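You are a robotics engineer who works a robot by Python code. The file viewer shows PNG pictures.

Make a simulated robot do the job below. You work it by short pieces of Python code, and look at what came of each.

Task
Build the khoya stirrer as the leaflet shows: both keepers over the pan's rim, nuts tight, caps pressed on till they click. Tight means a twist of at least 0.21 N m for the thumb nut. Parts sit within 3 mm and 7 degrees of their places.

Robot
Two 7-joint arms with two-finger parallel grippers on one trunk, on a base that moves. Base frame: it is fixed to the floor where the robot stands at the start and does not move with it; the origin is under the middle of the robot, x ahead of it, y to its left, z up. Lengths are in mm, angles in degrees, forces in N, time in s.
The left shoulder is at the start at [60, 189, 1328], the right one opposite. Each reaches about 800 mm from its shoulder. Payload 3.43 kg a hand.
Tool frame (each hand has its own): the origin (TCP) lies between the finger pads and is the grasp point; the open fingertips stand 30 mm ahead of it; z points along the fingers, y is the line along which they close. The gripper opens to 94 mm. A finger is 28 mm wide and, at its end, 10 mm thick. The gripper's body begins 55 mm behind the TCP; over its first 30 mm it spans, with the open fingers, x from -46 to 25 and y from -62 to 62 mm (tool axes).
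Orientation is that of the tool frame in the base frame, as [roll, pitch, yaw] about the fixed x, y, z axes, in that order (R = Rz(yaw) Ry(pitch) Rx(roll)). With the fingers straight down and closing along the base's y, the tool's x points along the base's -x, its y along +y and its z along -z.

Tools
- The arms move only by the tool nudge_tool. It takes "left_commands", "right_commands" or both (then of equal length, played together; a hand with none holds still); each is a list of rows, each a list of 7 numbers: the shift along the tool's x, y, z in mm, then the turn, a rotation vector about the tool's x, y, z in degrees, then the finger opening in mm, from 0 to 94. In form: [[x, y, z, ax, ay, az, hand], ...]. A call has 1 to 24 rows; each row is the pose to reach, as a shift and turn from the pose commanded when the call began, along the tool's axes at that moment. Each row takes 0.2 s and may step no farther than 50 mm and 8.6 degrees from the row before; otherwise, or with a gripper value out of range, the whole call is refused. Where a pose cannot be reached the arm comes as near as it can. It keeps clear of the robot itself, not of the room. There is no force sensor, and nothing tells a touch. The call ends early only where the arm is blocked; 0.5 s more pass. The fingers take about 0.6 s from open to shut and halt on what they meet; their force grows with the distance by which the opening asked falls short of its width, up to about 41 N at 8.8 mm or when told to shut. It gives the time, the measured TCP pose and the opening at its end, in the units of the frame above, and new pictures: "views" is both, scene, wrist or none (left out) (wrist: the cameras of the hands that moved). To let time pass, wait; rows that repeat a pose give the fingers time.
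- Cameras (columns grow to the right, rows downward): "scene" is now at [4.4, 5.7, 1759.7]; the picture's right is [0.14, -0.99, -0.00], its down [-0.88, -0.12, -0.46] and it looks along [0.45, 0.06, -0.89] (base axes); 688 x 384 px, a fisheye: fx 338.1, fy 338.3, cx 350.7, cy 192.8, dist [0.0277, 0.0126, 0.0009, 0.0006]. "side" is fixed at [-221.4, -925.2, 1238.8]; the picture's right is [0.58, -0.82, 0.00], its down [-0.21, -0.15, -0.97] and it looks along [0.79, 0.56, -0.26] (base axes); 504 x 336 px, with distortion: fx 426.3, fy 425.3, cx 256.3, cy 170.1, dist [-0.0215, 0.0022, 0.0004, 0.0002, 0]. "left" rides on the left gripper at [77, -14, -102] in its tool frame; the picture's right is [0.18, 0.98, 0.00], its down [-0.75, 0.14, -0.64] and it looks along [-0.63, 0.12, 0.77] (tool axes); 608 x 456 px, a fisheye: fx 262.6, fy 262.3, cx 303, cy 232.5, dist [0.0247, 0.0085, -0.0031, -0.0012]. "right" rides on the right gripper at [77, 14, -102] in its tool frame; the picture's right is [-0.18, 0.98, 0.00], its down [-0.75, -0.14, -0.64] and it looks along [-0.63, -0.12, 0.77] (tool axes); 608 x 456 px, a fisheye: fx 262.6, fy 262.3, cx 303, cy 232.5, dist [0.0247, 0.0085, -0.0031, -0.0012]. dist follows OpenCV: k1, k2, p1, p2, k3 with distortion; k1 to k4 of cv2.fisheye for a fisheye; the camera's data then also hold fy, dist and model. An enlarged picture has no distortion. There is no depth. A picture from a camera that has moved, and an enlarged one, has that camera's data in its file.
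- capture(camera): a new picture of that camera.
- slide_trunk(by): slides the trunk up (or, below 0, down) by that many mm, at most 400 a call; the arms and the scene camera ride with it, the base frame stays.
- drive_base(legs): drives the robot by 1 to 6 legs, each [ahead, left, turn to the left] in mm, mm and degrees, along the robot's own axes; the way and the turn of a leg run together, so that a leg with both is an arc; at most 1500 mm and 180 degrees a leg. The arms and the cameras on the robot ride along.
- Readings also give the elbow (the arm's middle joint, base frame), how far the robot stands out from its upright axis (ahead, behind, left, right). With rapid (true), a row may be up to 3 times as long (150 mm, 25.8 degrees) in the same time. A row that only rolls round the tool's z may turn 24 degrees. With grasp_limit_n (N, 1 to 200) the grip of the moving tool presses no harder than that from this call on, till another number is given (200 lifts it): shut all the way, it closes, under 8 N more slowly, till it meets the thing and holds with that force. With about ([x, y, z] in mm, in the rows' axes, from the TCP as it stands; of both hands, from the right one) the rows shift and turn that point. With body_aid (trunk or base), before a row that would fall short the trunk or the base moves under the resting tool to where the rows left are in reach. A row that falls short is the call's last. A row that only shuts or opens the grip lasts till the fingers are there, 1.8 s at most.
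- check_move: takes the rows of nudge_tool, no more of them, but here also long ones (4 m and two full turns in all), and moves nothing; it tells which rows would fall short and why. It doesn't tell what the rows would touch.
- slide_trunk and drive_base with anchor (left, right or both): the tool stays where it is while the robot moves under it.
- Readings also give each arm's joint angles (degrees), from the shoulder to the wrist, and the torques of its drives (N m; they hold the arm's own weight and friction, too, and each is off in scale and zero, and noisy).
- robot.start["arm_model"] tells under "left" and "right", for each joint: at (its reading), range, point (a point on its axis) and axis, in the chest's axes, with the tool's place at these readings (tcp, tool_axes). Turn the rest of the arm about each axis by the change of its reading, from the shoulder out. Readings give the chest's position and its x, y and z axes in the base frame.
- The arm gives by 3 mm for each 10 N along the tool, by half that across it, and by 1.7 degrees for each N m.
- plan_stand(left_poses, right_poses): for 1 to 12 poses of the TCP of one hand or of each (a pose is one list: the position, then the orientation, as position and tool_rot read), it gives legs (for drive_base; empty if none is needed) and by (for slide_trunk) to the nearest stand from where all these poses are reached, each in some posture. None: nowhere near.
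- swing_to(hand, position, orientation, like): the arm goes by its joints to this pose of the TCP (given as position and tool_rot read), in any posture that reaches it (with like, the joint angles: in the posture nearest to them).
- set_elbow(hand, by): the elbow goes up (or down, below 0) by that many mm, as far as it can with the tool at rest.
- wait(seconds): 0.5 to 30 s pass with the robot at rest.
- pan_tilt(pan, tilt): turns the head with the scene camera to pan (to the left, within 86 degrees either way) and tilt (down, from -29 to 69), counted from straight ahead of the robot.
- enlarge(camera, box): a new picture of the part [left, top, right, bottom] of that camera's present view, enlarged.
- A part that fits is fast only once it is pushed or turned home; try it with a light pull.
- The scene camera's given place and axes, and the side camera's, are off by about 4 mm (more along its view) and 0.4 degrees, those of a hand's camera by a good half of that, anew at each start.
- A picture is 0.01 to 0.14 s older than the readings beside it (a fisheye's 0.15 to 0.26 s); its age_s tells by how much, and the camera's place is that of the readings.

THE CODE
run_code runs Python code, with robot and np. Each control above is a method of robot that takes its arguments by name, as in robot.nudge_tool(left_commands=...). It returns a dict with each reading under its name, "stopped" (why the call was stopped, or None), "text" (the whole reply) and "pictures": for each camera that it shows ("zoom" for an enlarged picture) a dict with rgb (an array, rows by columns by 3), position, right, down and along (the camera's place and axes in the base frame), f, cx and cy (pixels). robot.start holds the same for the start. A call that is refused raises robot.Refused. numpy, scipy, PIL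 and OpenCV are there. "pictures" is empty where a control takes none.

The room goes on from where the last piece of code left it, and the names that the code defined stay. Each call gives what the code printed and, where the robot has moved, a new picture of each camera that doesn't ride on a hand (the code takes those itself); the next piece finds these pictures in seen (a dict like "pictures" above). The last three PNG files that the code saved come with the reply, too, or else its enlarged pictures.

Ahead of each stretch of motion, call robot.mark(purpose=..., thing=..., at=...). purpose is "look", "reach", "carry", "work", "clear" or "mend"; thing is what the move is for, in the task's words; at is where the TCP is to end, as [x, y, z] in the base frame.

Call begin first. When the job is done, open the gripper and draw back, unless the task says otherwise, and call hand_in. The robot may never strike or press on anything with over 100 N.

Request:
begin()

```text
The code runs in /workdir/runs/start0.
time: 0.0
left_position: [344.0, -65.0, 1201.8]
left_tool_rot: [179.9, 0.0, 179.9]
left_grip_width: 94.0
left_joint angles: [-41.6, 24.6, 6.1, 108.8, 0.0, 40.5, 41.6]
left_joint torques: [-0.11, -8.7, -9.12, -4.24, -0.07, 0.07, 0.08]
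left_elbow: [191.6, 68.3, 1589.8]
right_position: [172.6, -528.4, 1131.8]
right_tool_rot: [179.9, 0.0, -179.9]
right_grip_width: 93.7
right_joint angles: [71.6, 13.4, 39.7, 95.1, 0.0, 31.8, -71.6]
right_joint torques: [0.97, -11.9, -7.95, -3.67, -0.02, -0.14, -0.07]
right_elbow: [118.5, -364.8, 1549.3]
trunk travel left (down, up): [-900.0, 90.0]
robot x, y, heading: [-1.0, -4.0, 0.0]
stands out: [399.0, 230.0, 279.0, 591.0]
chest position: [1.8, -2.1, 1327.4]
chest axes: [[1.0, 0.0, -0.0007], [0.0, 1.0, 0.0017], [0.0007, -0.0017, 1.0]]
head pan, tilt: [7.8, 62.9]
at 0 s; pictures: scene, side
```

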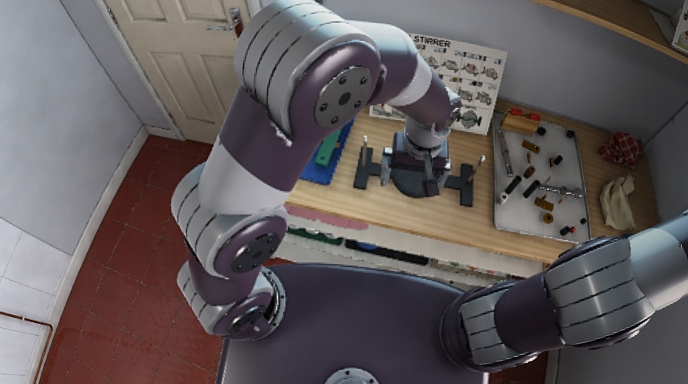

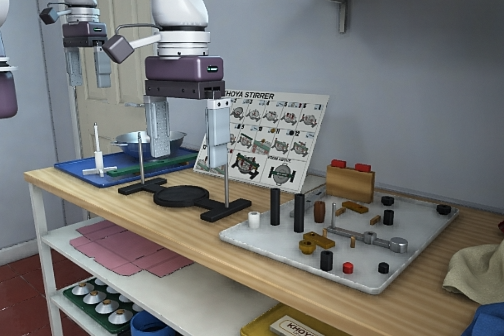

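```python
from PIL import Image
import json
print(robot.start.keys())
print({k:(v if k!='rgb' else v.shape) for k,v in robot.start['pictures']['scene'].items()})
print(robot.start['arm_model'])
def save(p,name): Image.fromarray(p['rgb']).save(name)
r=robot.enlarge(camera='side',box=[190,80,340,200]); save(r['pictures']['zoom'],'a.png'); print(r['text']);print(r['pictures']['zoom']['rgb'].shape)
r=robot.capture(camera='left'); save(r['pictures']['left'],'b.png'); print(r['text'])
r=robot.capture(camera='right'); save(r['pictures']['right'],'c.png')
```

```text
dict_keys(['stopped', 'text', 'time', 'left_position', 'left_tool_rot', 'left_grip_width', 'left_joint angles', 'left_joint torques', 'left_elbow', 'right_position', 'right_tool_rot', 'right_grip_width', 'right_joint angles', 'right_joint torques', 'right_elbow', 'trunk travel left (down, up)', 'robot x, y, heading', 'stands out', 'chest position', 'chest axes', 'head pan, tilt', 'pictures', 'arm_model'])
{'position': array([   4.4,    5.7, 1759.7]), 'right': array([ 0.1357, -0.9908, -0.0018]), 'down': array([-0.882 , -0.12  , -0.4558]), 'along': array([ 0.4514,  0.0634, -0.8901]), 'f': 338.1, 'cx': 350.7, 'cy': 192.8, 'fy': 338.3, 'dist': array([0.0277, 0.0126, 0.0009, 0.0006]), 'model': 'fisheye', 'age_s': 0.161, 'rgb': (384, 688, 3)}
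{'left': {'at': [-41.59, 24.62, 6.06, 108.81, 0.04, 40.48, 41.56], 'range': [[-129.0, 129.0], [-18.0, 155.0], [-26.0, 95.0], [2.0, 147.0], [-164.0, 164.0], [-115.0, 55.0], [-172.0, 172.0]], 'point': [[59.2, 190.9, -99.9], [59.1, 191.1, 0.1], [108.5, 147.4, 144.6], [191.3, 74.0, 263.6], [253.1, 19.1, 220.4], [342.6, -60.4, 80.7], [342.6, -60.6, 10.7]], 'axis': [[-0.0007, 0.0017, 1.0], [0.6638, 0.7479, -0.0008], [0.6638, 0.7479, -0.0008], [0.6638, 0.7479, -0.0008], [-0.4863, 0.4324, 0.7593], [0.6634, 0.7483, -0.0013], [-0.0007, 0.0023, 1.0]], 'slides': [False, False, False, False, False, False, False], 'tcp': [342.7, -60.9, -124.3], 'tool_axes': [[-1.0, 0.0001, -0.0007], [0.0001, 1.0, -0.0023], [0.0007, -0.0023, -1.0]]}, 'right': {'at': [71.57, 13.35, 39.75, 95.09, -0.03, 31.77, -71.55], 'range': [[-129.0, 129.0], [-18.0, 155.0], [-26.0, 95.0], [2.0, 147.0], [-164.0, 164.0], [-115.0, 55.0], [-172.0, 172.0]], 'point': [[59.2, -186.8, -99.2], [59.1, -186.6, 0.8], [70.6, -221.1, 155.3], [117.3, -361.2, 223.2], [141.1, -432.5, 168.0], [171.8, -524.8, 11.9], [171.8, -525.0, -58.1]], 'axis': [[0.0007, -0.0017, -1.0], [0.9487, 0.3161, 0.0001], [0.9487, 0.3161, 0.0001], [0.9487, 0.3161, 0.0001], [0.1672, -0.5015, -0.8488], [0.9486, 0.3164, -0.0001], [0.0006, -0.0024, -1.0]], 'slides': [False, False, False, False, False, False, False], 'tcp': [171.9, -525.3, -193.1], 'tool_axes': [[-1.0, 0.0, -0.0006], [0.0, 1.0, -0.0024], [0.0006, -0.0024, -1.0]]}}
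2.75 times; it has an f, cx and cy of its own
(332, 504, 3)
taken
at 0 s; pictures: a.png, b.png, c.png
```

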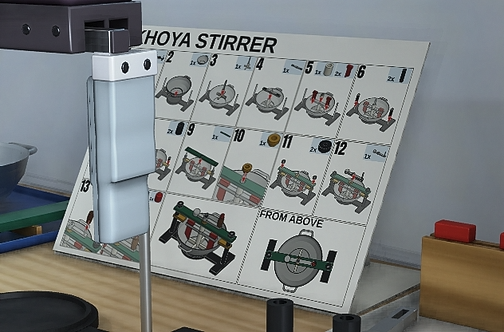

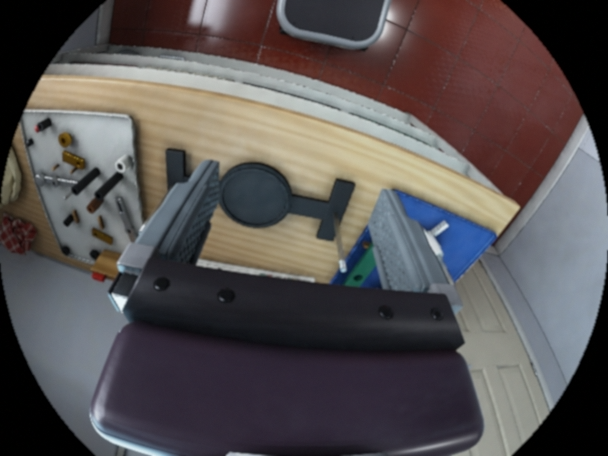

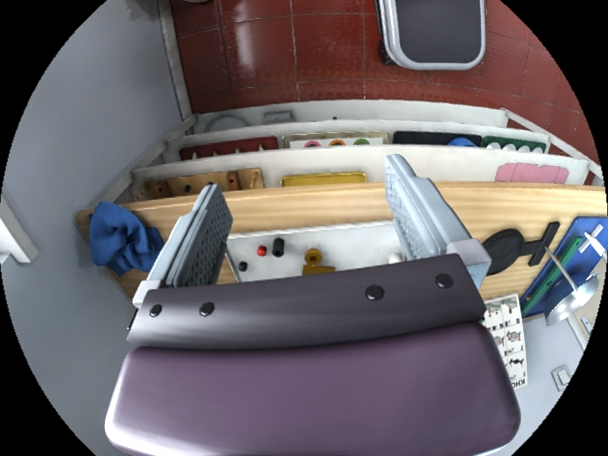

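```python
def zoom(cam,box,name,scale=None):
    r=robot.enlarge(camera=cam,box=box); p=r['pictures']['zoom']
    im=Image.fromarray(p['rgb'])
    if scale: im=im.resize((int(im.width*scale),int(im.height*scale)),Image.LANCZOS)
    im.save(name); return p
p=zoom('side',[225,92,305,145],'a.png',2);print(p['rgb'].shape)
p=zoom('side',[260,92,340,145],'b.png',2)
p=zoom('side',[215,135,305,195],'c.png',2)
```

```text
(332, 504, 3)
at 0 s; pictures: a.png, b.png, c.png
```

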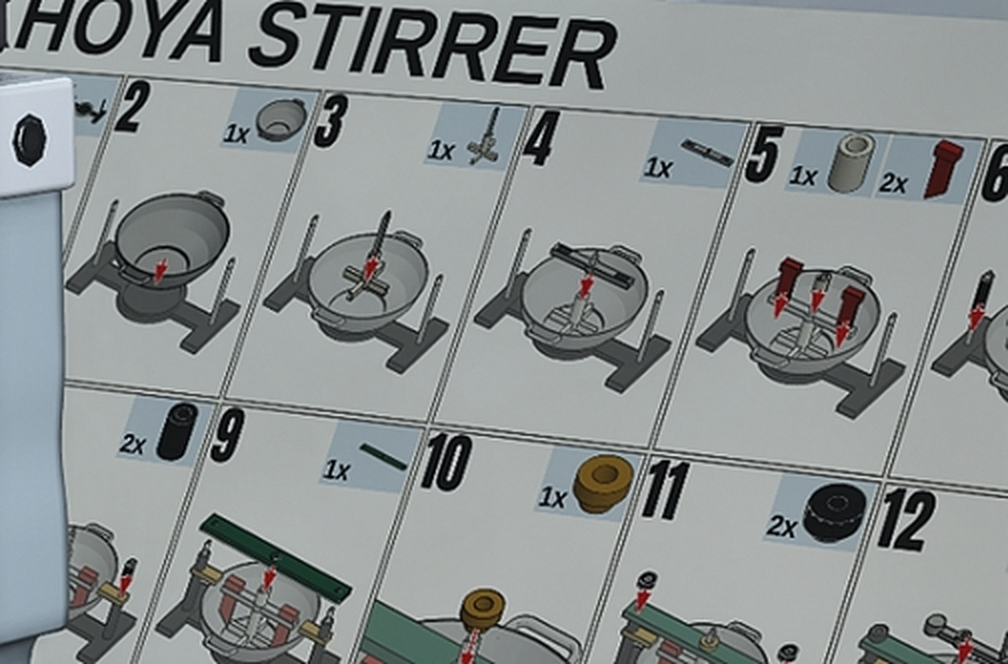

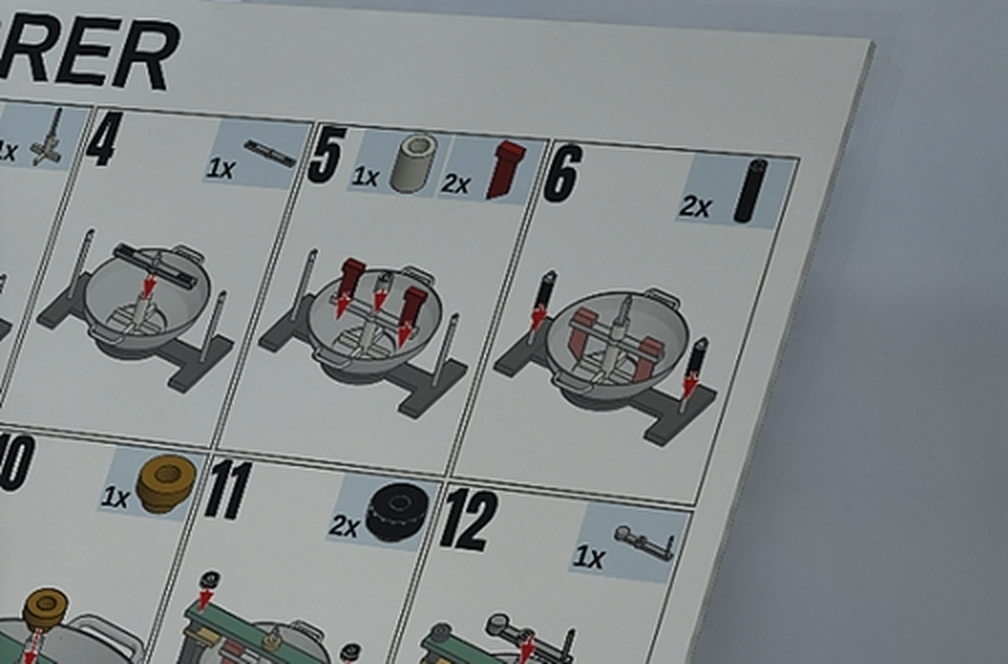

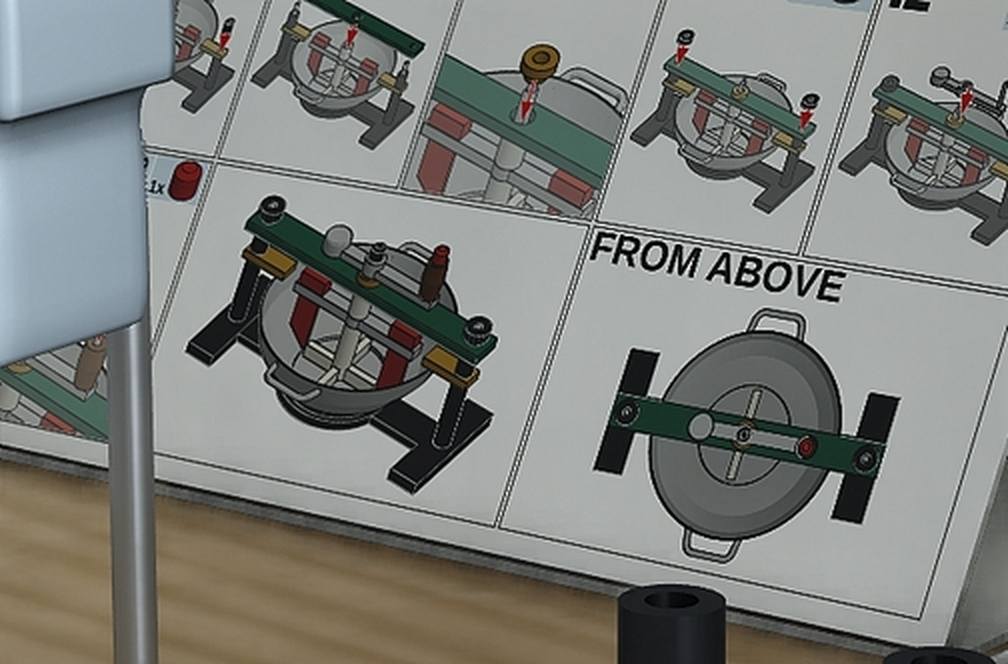

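```python
p=zoom('scene',[395,30,515,140],'a.png',2);print(p['rgb'].shape)
p=zoom('scene',[485,100,605,250],'b.png',2)
p=zoom('side',[215,150,465,300],'c.png',2)
```

```text
(688, 688, 3)
at 0 s; pictures: a.png, b.png, c.png
```

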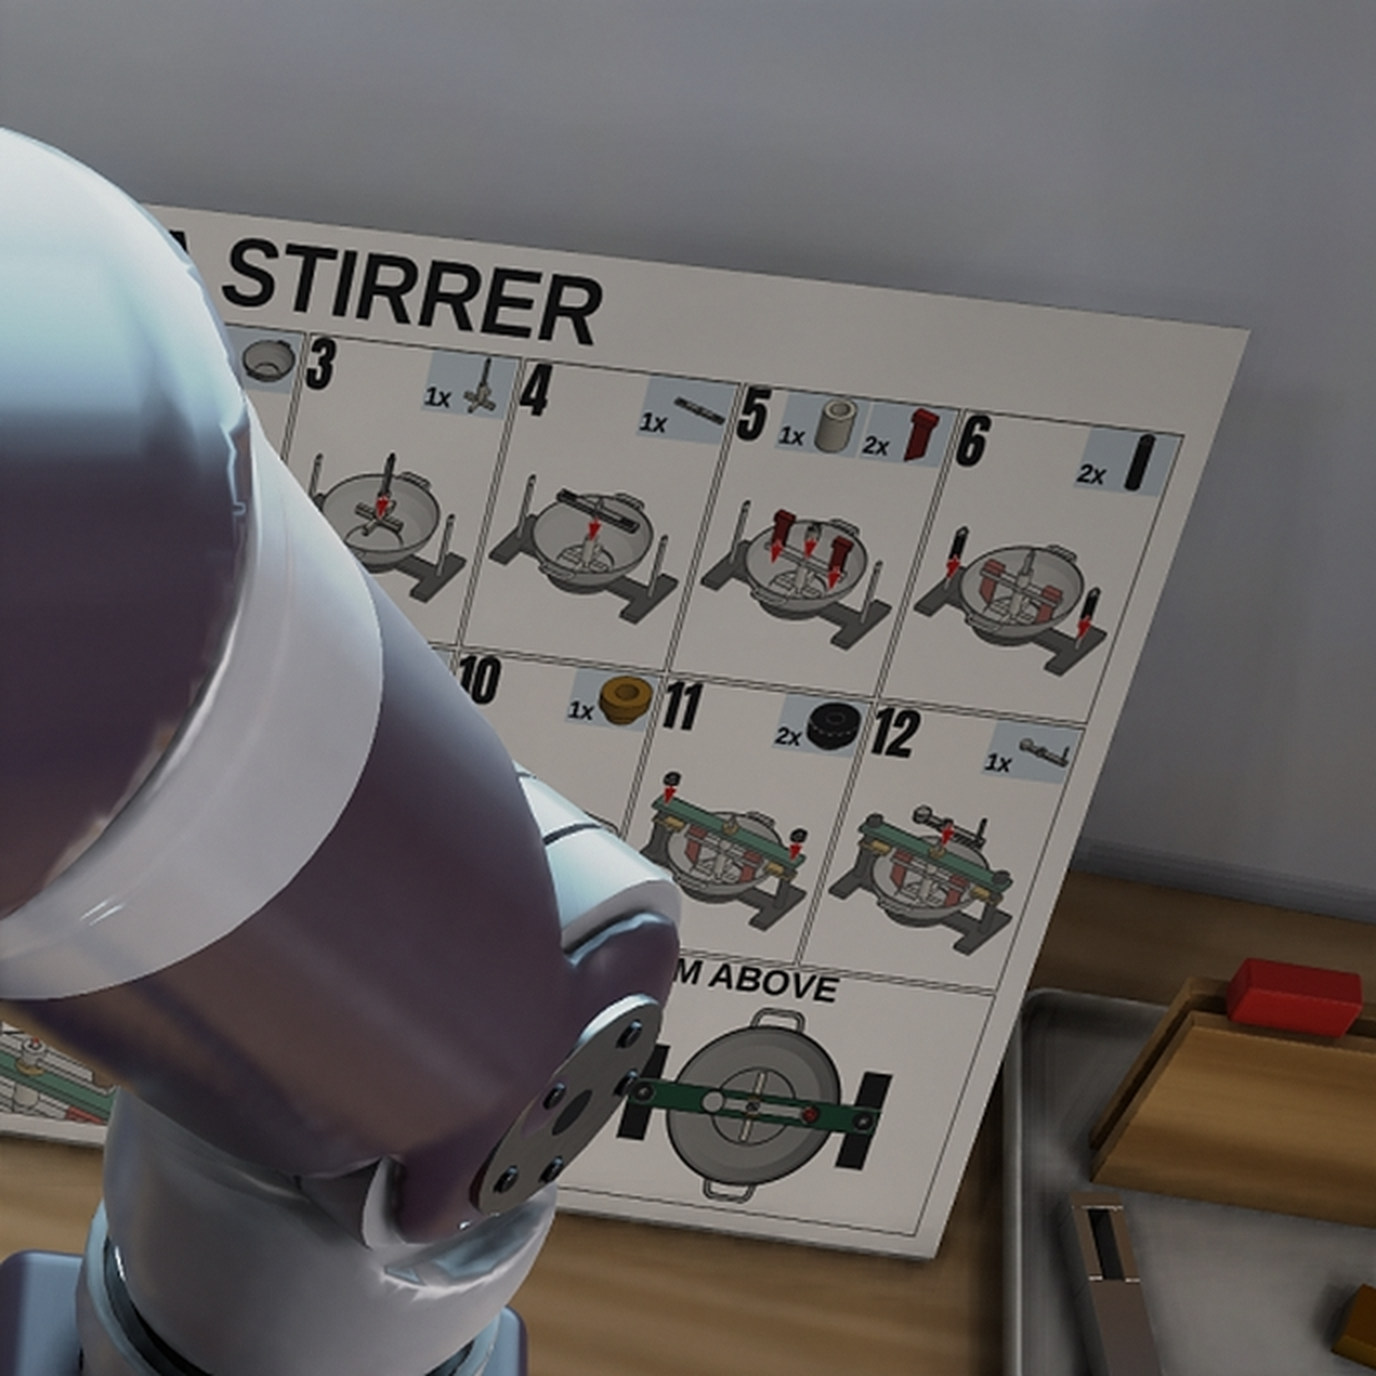

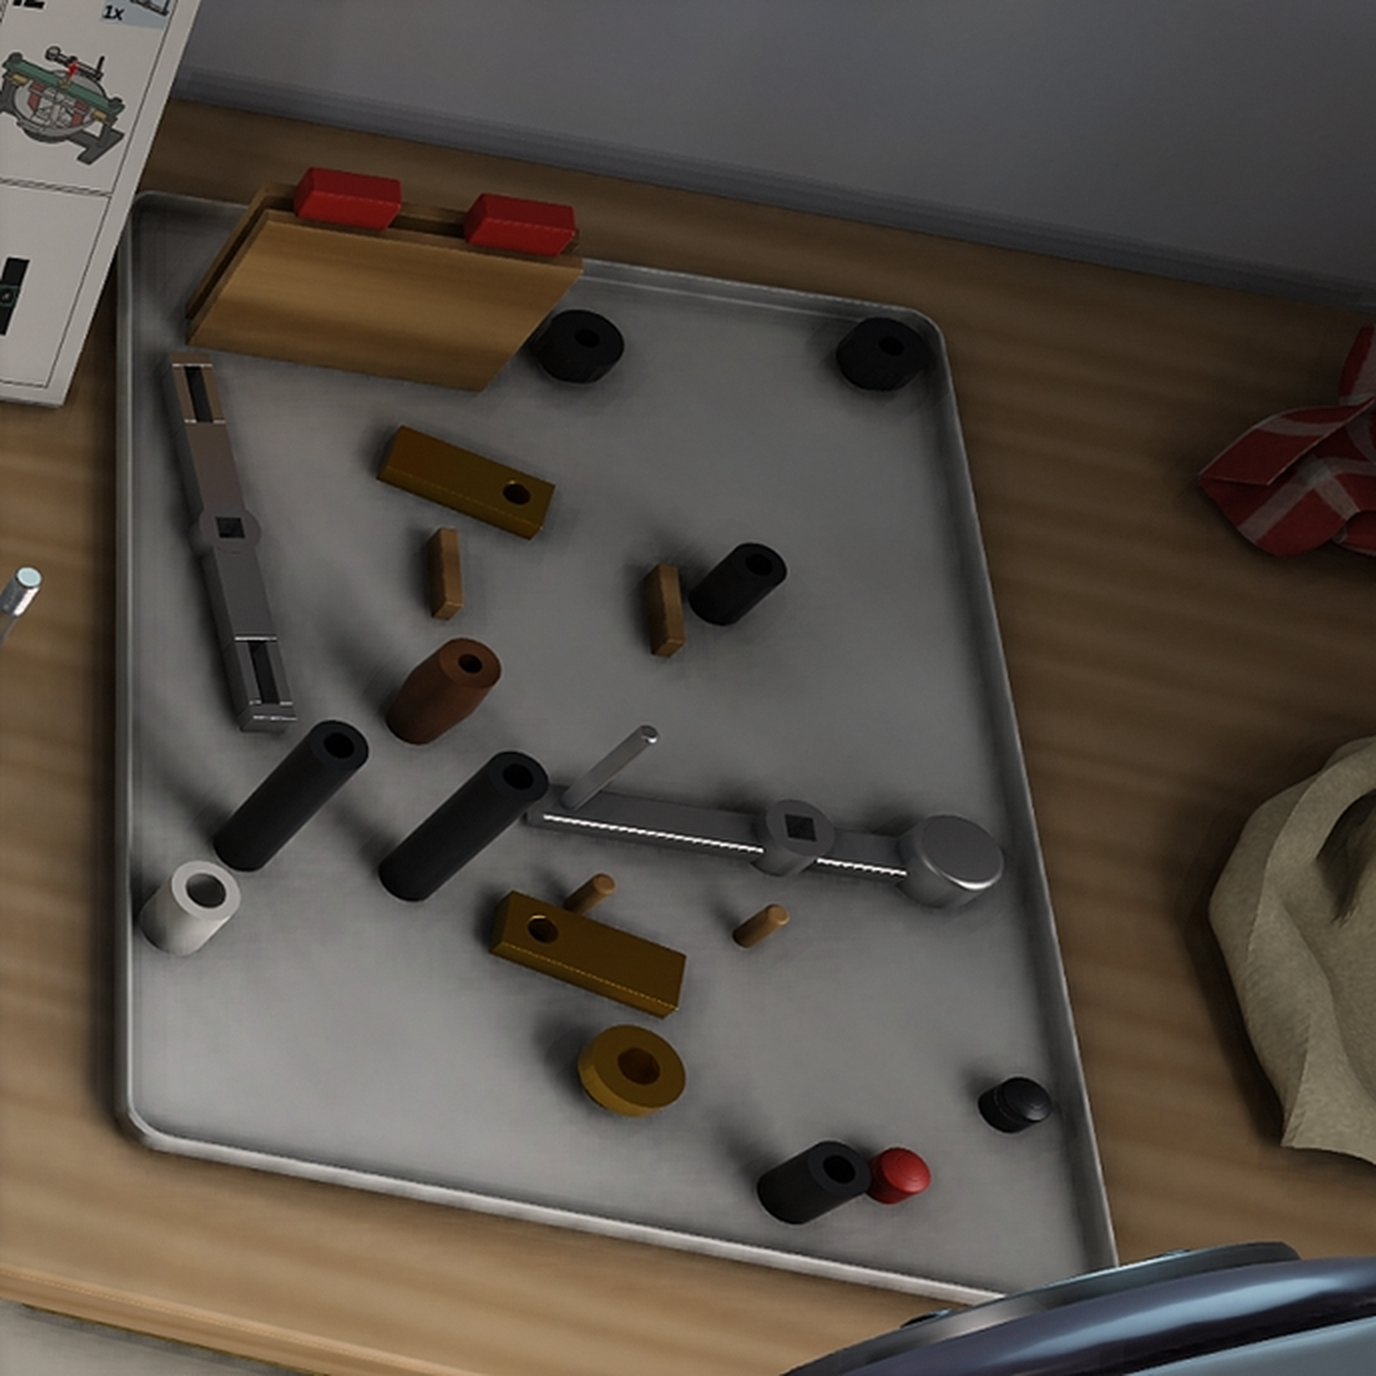

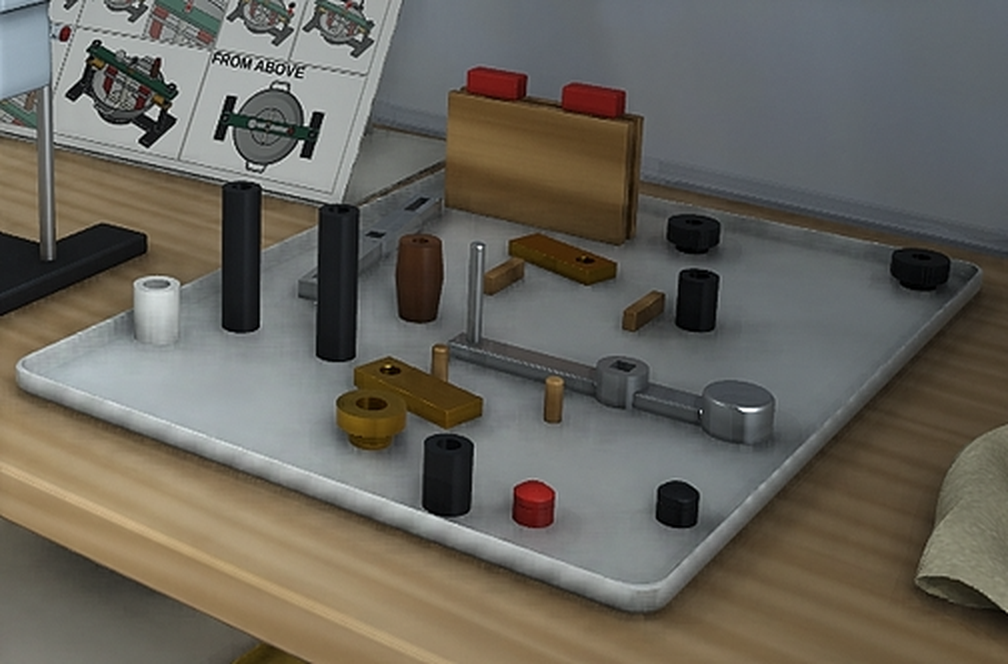

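```python
p=zoom('side',[45,110,205,215],'a.png',2);print(p['rgb'].shape)
p=zoom('side',[105,125,265,230],'b.png',2)
p=zoom('right',[470,190,608,340],'c.png',2)
```

```text
(332, 504, 3)
at 0 s; pictures: a.png, b.png, c.png
```

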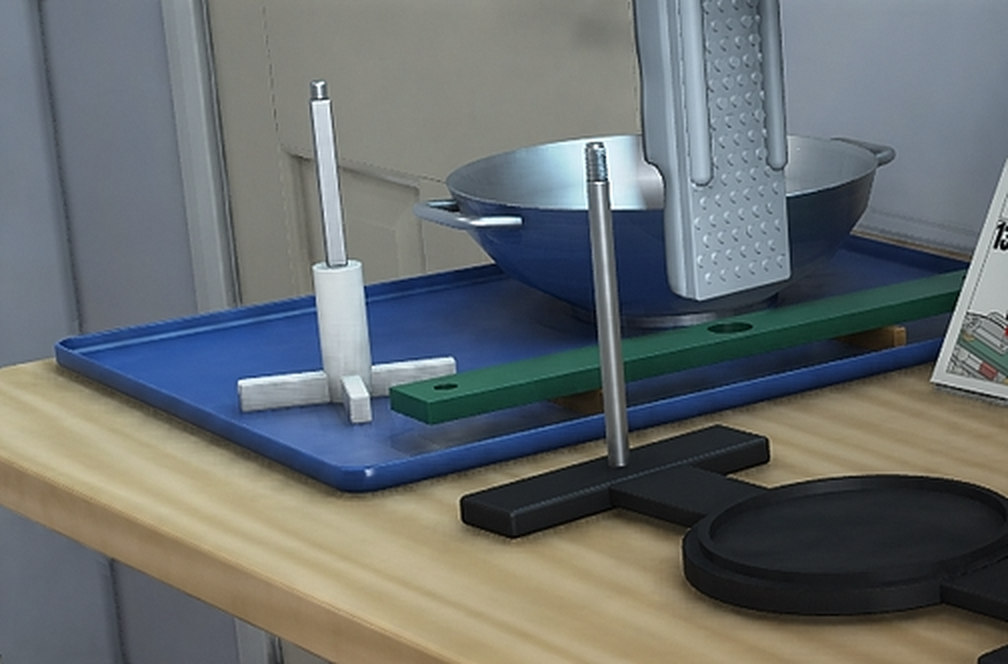

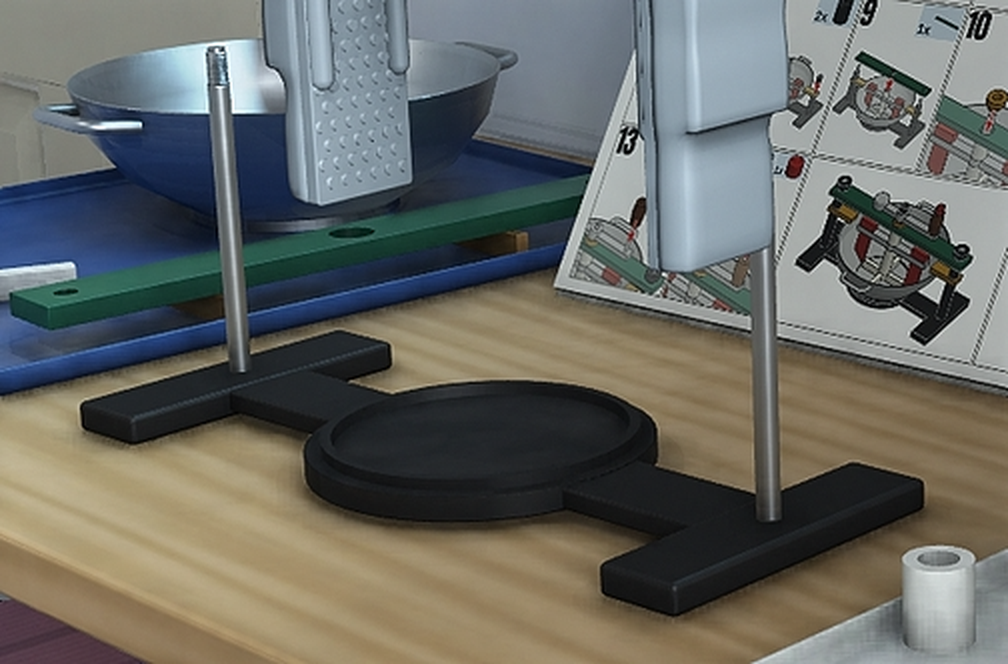

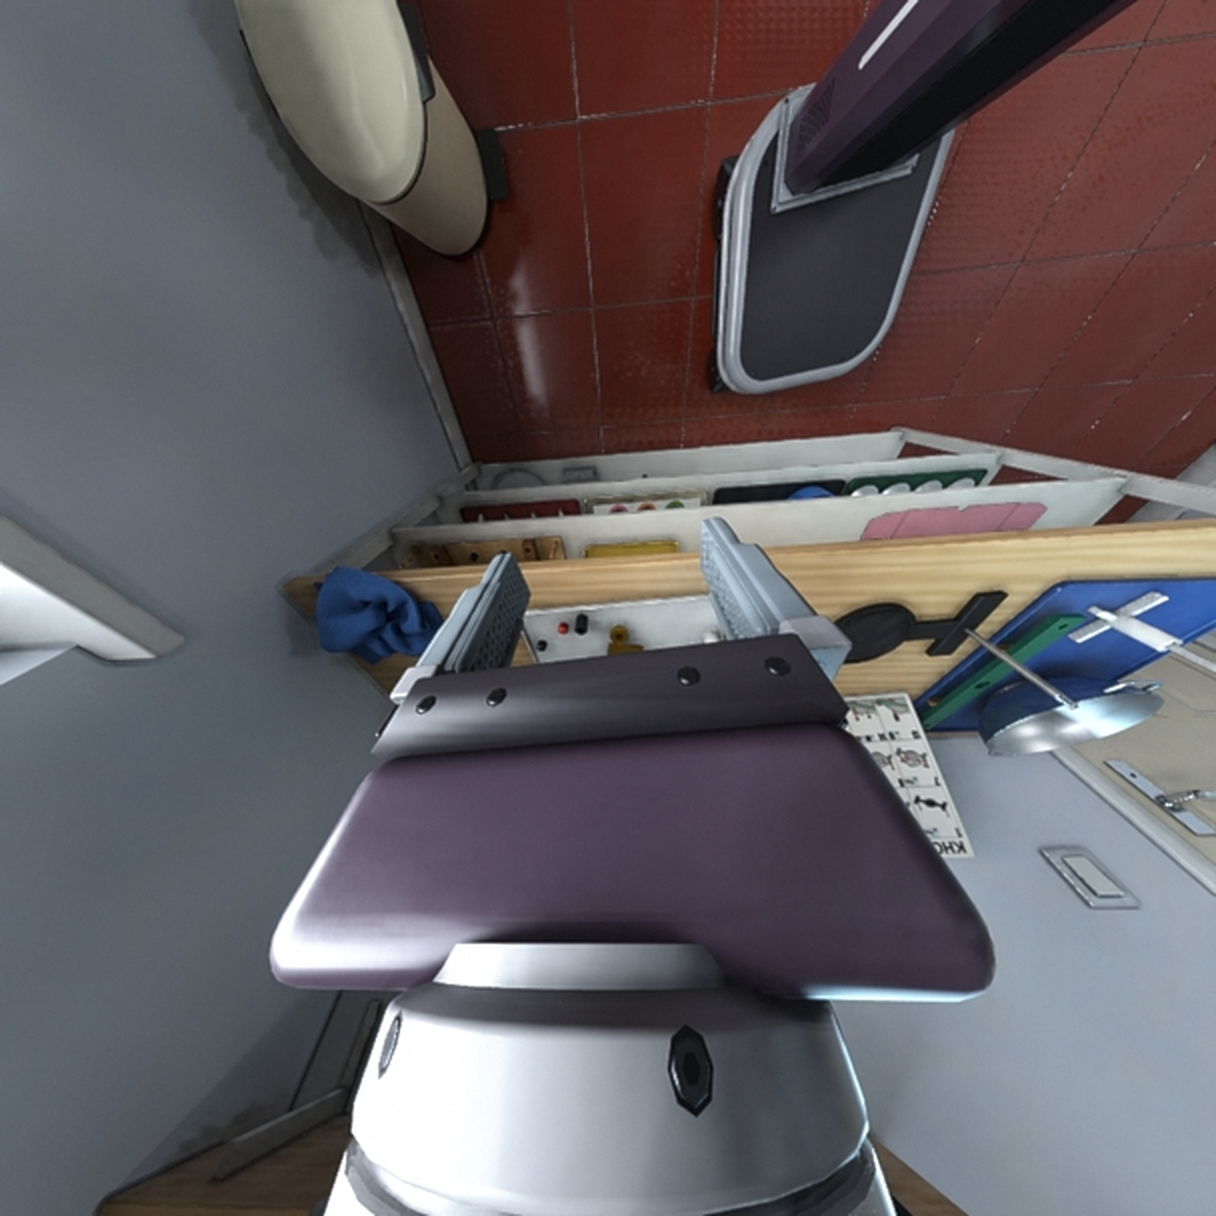

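```python
p=zoom('left',[150,130,370,290],'a.png',2);print(p['rgb'].shape)
p=zoom('left',[10,95,160,290],'b.png',2)
p=zoom('scene',[290,110,500,230],'c.png',2)
```

```text
(608, 608, 3)
at 0 s; pictures: a.png, b.png, c.png
```

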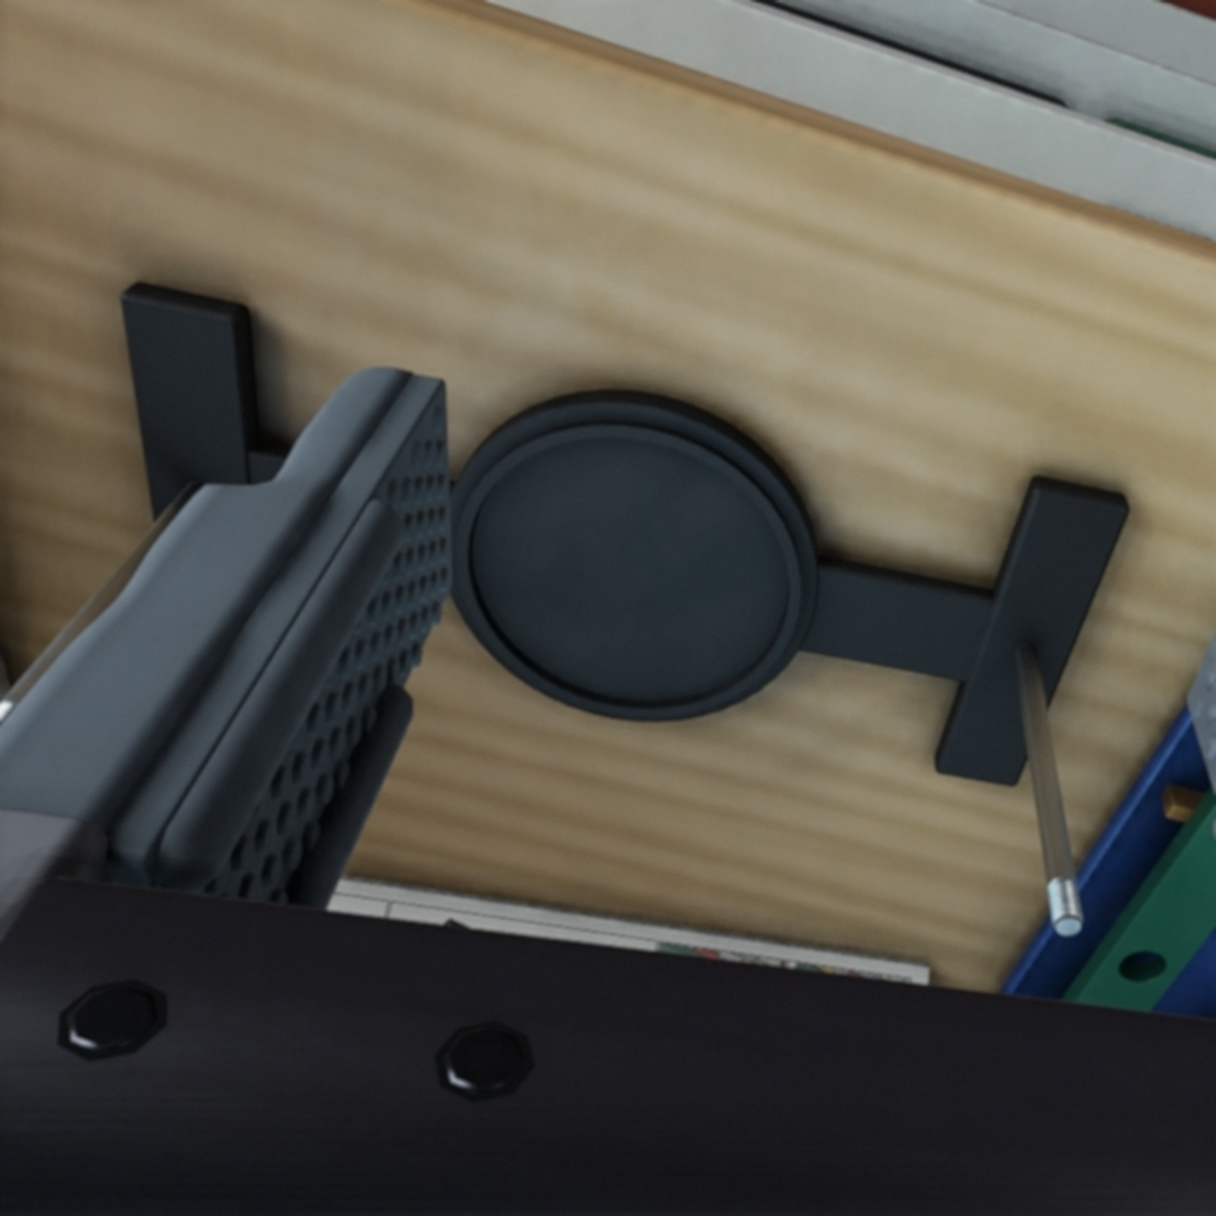

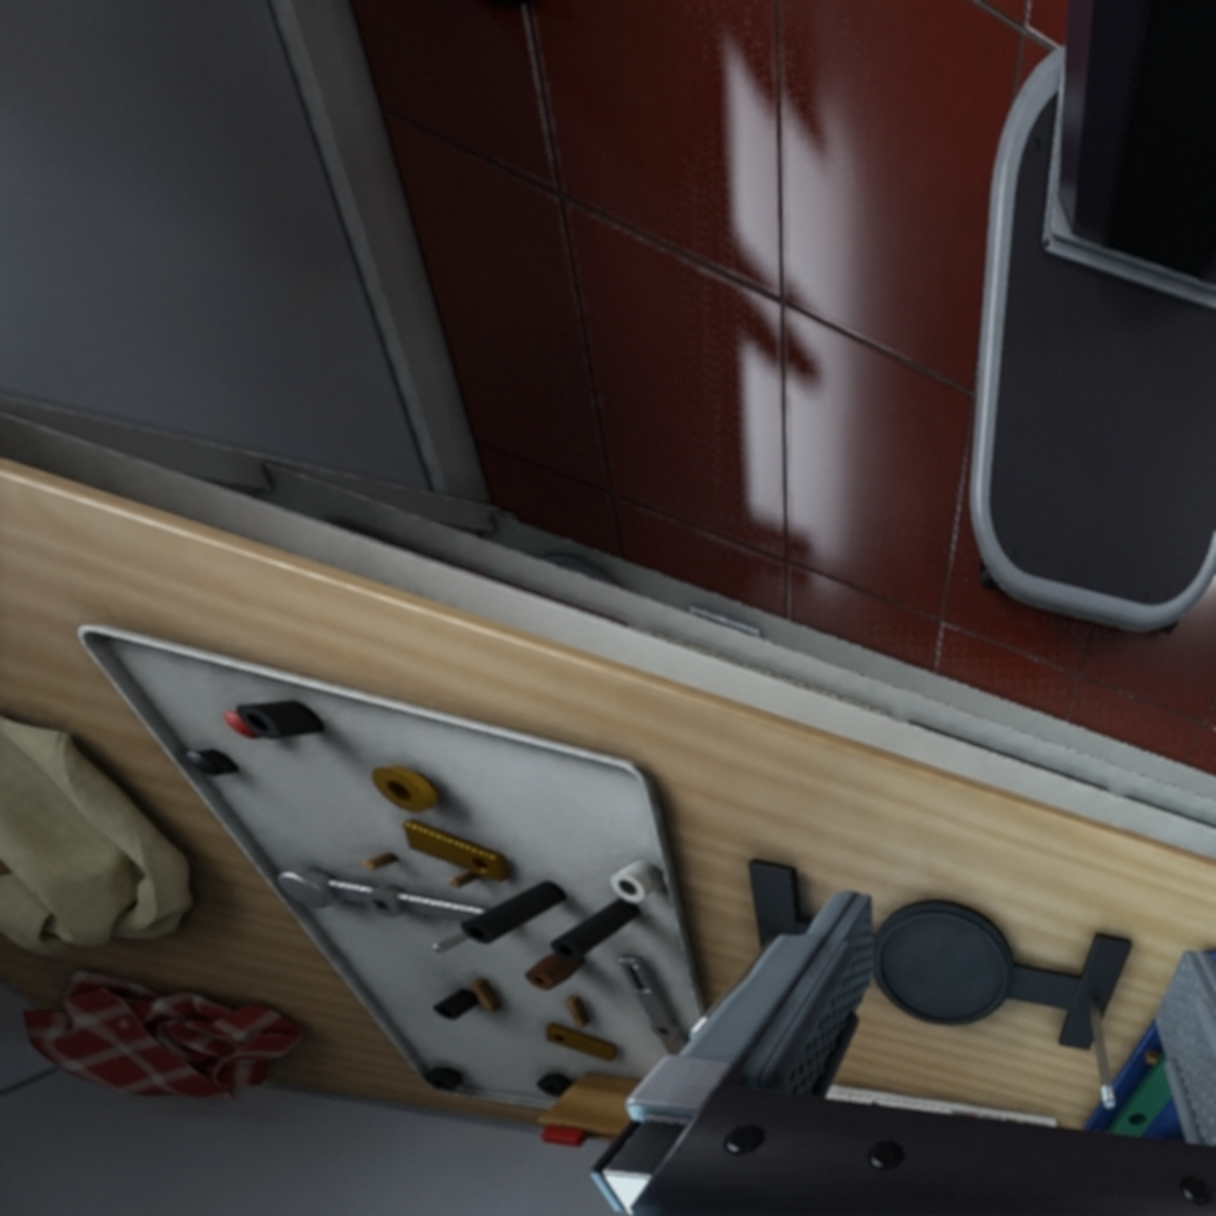

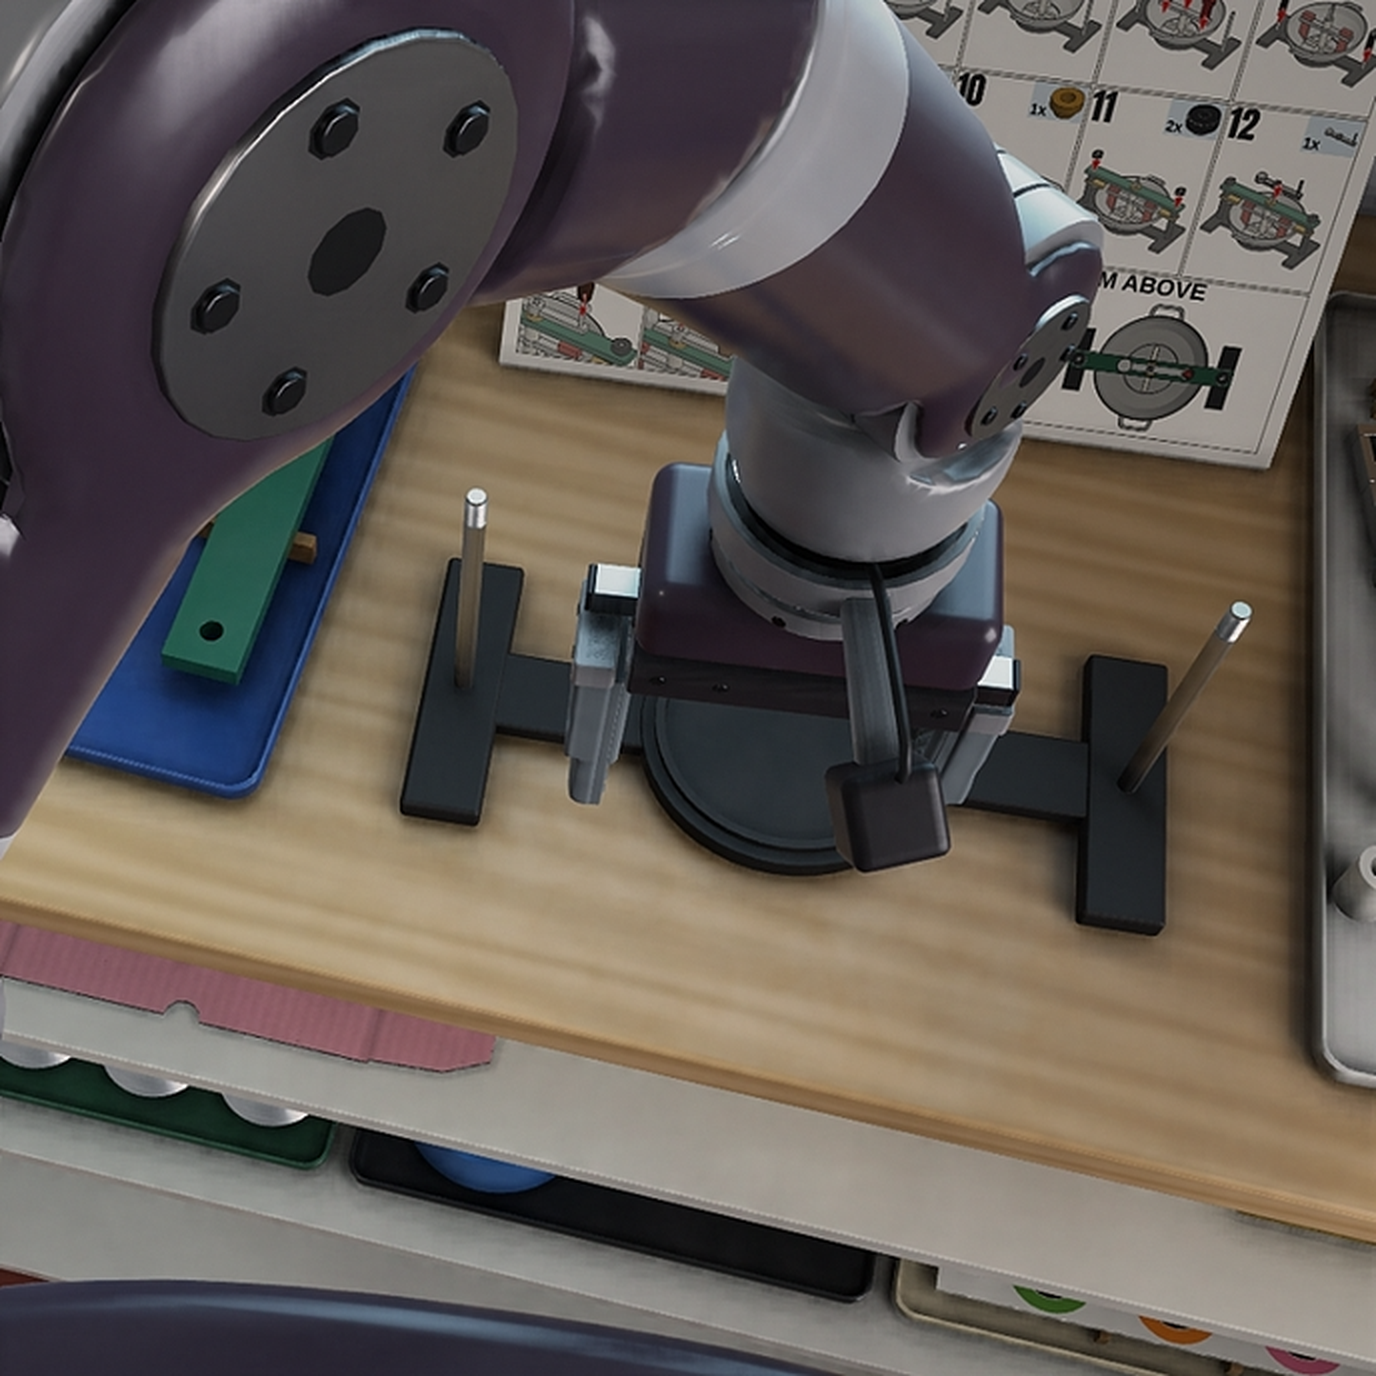

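```python
lib = r'''
import numpy as np, cv2, pickle
from PIL import Image, ImageDraw
from scipy.spatial.transform import Rotation as Rot
from scipy.optimize import least_squares
np.set_printoptions(precision=2,suppress=True,linewidth=160)
def Rm(rpy): return Rot.from_euler('xyz',rpy,degrees=True).as_matrix()
def camR(p):
    R=np.array([p['right'],p['down'],p['along']],float).T
    U,S,V=np.linalg.svd(R); return U@V
def ray_c(p,u,v):
    x=(u-p['cx'])/p['f']; y=(v-p['cy'])/p.get('fy',p['f'])
    m=p.get('model'); d=p.get('dist')
    if m=='fisheye':
        td=np.hypot(x,y); t=td
        for i in range(30): t=td/(1+d[0]*t**2+d[1]*t**4+d[2]*t**6+d[3]*t**8)
        s=np.sin(t)/td if td>1e-9 else 1
        r=np.array([x*s,y*s,np.cos(t)])
    elif d is not None and np.any(np.array(d)!=0):
        q=cv2.undistortPoints(np.array([[[x,y]]],float),np.eye(3),np.array(d,float))[0,0]; r=np.array([q[0],q[1],1])
    else: r=np.array([x,y,1.])
    return r/np.linalg.norm(r)
def proj_c(p,c):
    c=np.atleast_2d(c); m=p.get('model'); d=p.get('dist')
    if m=='fisheye':
        r=np.hypot(c[:,0],c[:,1])+1e-12; t=np.arctan2(r,c[:,2]); td=t*(1+d[0]*t**2+d[1]*t**4+d[2]*t**6+d[3]*t**8)
        x=c[:,0]/r*td; y=c[:,1]/r*td
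    else:
        x=c[:,0]/c[:,2]; y=c[:,1]/c[:,2]
        if d is not None and np.any(np.array(d)!=0):
            r2=x*x+y*y; k=1+d[0]*r2+d[1]*r2**2+d[4]*r2**3
            x,y=x*k+2*d[2]*x*y+d[3]*(r2+2*x*x), y*k+d[2]*(r2+2*y*y)+2*d[3]*x*y
    return np.stack([x*p['f']+p['cx'],y*p.get('fy',p['f'])+p['cy']],1)
'''
open('lib.py','w').write(lib); exec(lib)
P={}
CAL={c:np.zeros(6) for c in ['scene','side','left','right']}   # shift in camera axes (mm), turn in camera axes (deg)
STATE=dict(robot.start)
BASEP={}
def pose_of(p,cal=None):
    cal=(cal or CAL)[p['cam']]
    R0=p['R0']; R=camR(p); dR=Rot.from_rotvec(cal[3:],degrees=True).as_matrix()
    return np.array(p['position'],float)+R0@cal[:3], R0@dR@R0.T@R
def ray(n,u,v,cal=None):
    p=P[n]; s=p['scale']; o,R=pose_of(p,cal)
    return o,R@ray_c(p,(u+.5)/s-.5,(v+.5)/s-.5)
def proj(n,X,cal=None):
    p=P[n]; s=p['scale']; o,R=pose_of(p,cal)
    q=(proj_c(p,(np.atleast_2d(X)-o)@R)+.5)*s-.5
    return q[0] if np.ndim(X)==1 else q
def onz(n,u,v,z):
    o,d=ray(n,u,v); return o+d*(z-o[2])/d[2]
def tri(*obs):
    A=np.zeros((3,3));b=np.zeros(3);rs=[ray(*o) for o in obs]
    for o,d in rs: M=np.eye(3)-np.outer(d,d);A+=M;b+=M@o
    X=np.linalg.solve(A,b)
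    return X,np.array([np.linalg.norm(np.cross(X-o,d)) for o,d in rs])
def cap(cam,n,show=False,scale=1):
    p=dict(robot.capture(camera=cam)['pictures'][cam]); p.update(cam=cam,R0=camR(p),scale=scale,state={k:v for k,v in STATE.items() if k not in('pictures','text','arm_model')})
    P[n]=p; BASEP[cam]=(n,STATE['time'])
    if show: img(n).save(n+'.png')
    return p
def img(n):
    p=P[n]; im=Image.fromarray(p['rgb']); s=p['scale']
    return im.resize((int(im.width*s),int(im.height*s)),Image.BICUBIC) if s!=1 else im
def basep(cam):
    if cam not in BASEP or BASEP[cam][1]!=STATE['time']: cap(cam,'_%s_%.2f'%(cam,STATE['time']))
    return BASEP[cam][0]
def zoom(cam,box,n,scale=2,show=True):
    b=P[basep(cam)]
    p=dict(robot.enlarge(camera=cam,box=[int(round(x)) for x in box])['pictures']['zoom']); p.update(cam=cam,R0=b['R0'],scale=scale,state=b['state'])
    P[n]=p
    if show: img(n).save(n+'.png')
    return p
def zat(cam,X,half,n,scale=2,show=True):
    b=basep(cam); u,v=proj(b,np.array(X,float))/P[b]['scale']; H,W=P[b]['rgb'].shape[:2]
    hy=half*2/3 if cam=='side' else half
    u=np.clip(u,half,W-half); v=np.clip(v,hy,H-hy)
    return zoom(cam,[u-half,v-hy,u+half,v+hy],n,scale,show)
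p=zoom('side',[105,125,265,230],'s0b',show=False);print({k:v for k,v in p.items() if k not in('rgb','state')})
p=zoom('scene',[290,110,500,230],'h0b',show=False);print({k:v for k,v in p.items() if k not in('rgb','state')})
p=zoom('left',[150,130,370,290],'l0b',show=False)
zoom('side',[45,110,205,215],'s0l',show=False);zoom('side',[215,150,465,300],'s0r',show=False);zoom('scene',[485,100,605,250],'h0r',show=False)
print('studL top',tri(('s0b',216,48),('h0b',476,496),('l0b',1068,926)))
print('studL bot',tri(('s0b',240,369),('h0b',463,683),('l0b',1028,652)))
print('studR bot',tri(('s0b',768,517),('h0b',1128,787)))
print('sleeve1 top',tri(('s0r',241,186),('h0r',338,746)))
print('sleeve2 top',tri(('s0r',338,208),('h0r',517,776)))
print('white top',tri(('s0r',157,284),('h0r',206,888)))
print('crank sq',tri(('s0r',622,365),('h0r',800,826)))
print('bush',tri(('s0r',371,403),('h0r',637,1065)))
print('bridge hole',tri(('s0l',445,386),('h0b',211,630)))
```

```text
{'position': array([-221.4, -925.2, 1238.8]), 'right': array([ 0.58, -0.82,  0.  ]), 'down': array([-0.21, -0.15, -0.97]), 'along': array([ 0.79,  0.56, -0.26]), 'f': 1338.6, 'cx': 476.5, 'cy': 142.6, 'age_s': 0.08, 'cam': 'side', 'R0': array([[ 0.58, -0.21,  0.79],
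       [-0.82, -0.15,  0.56],
       [-0.  , -0.97, -0.26]]), 'scale': 2}
{'position': array([   4.4,    5.7, 1759.7]), 'right': array([ 0.14, -0.99, -0.  ]), 'down': array([-0.88, -0.12, -0.46]), 'along': array([ 0.45,  0.06, -0.89]), 'f': 1037.0, 'cx': 191.2, 'cy': 420.5, 'age_s': 0.161, 'cam': 'scene', 'R0': array([[ 0.14, -0.88,  0.45],
       [-0.99, -0.12,  0.06],
       [-0.  , -0.46, -0.89]]), 'scale': 2}
studL top (array([ 557.11,   39.14, 1025.93]), array([5.86, 6.72, 2.06]))
studL bot (array([556.35,  39.9 , 874.1 ]), array([7.34, 8.15, 2.76]))
studR bot (array([ 539.2 , -290.95,  874.37]), array([7.58, 7.58]))
sleeve1 top (array([ 537.23, -432.96,  946.92]), array([7.21, 7.21]))
sleeve2 top (array([ 532.65, -497.27,  947.49]), array([7.29, 7.29]))
white top (array([ 499.35, -402.88,  894.71]), array([6.73, 6.73]))
crank sq (array([ 566.21, -645.46,  882.49]), array([7.56, 7.56]))
bush (array([ 451.73, -563.63,  883.38]), array([7.14, 7.14]))
bridge hole (array([556.79, 165.66, 891.78]), array([6.58, 6.58]))
at 0 s; pictures: 023_zoom.png, 024_zoom.png, 025_zoom.png
```

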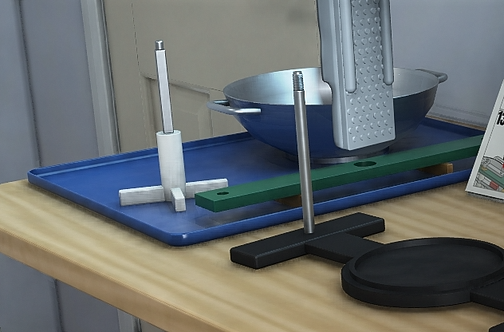

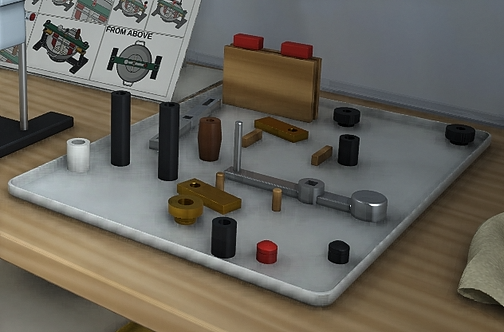

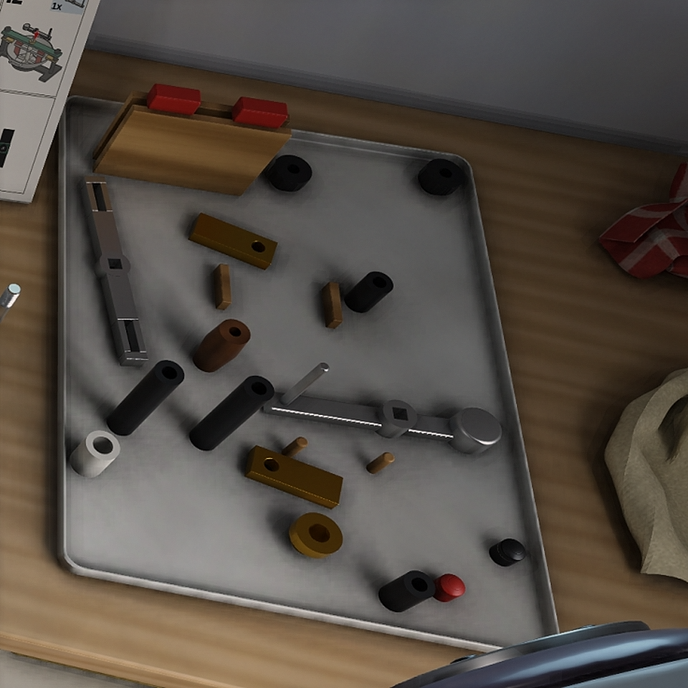

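```python
import time
def tool(h,st=None):
    st=st or STATE; return np.array(st[h+'_position'],float),Rm(st[h+'_tool_rot'])
def T(h,x,st=None):
    o,R=tool(h,st); return o+np.array(x,float)@R.T
zat('side',T('right',[0,0,5]),60,'s0rf')
zat('side',T('left',[0,0,5]),42,'s0lf')
zat('scene',T('left',[0,0,5]),50,'h0lf')
for n,h in (('s0rf','right'),('s0lf','left'),('h0lf','left')):
    print(n,proj(n,T(h,[[14,47,30],[-14,47,30],[14,-47,30],[-14,-47,30]])))
```

```text
s0rf [[247.76 457.8 ]
 [373.05 426.52]
 [672.09 543.19]
 [792.25 505.54]]
s0lf [[310.54 460.07]
 [442.15 451.97]
 [604.52 481.86]
 [736.59 472.79]]
h0lf [[319.94 825.26]
 [336.51 666.93]
 [945.6  901.05]
 [950.61 739.92]]
at 0 s; pictures: s0rf.png, s0lf.png, h0lf.png
```

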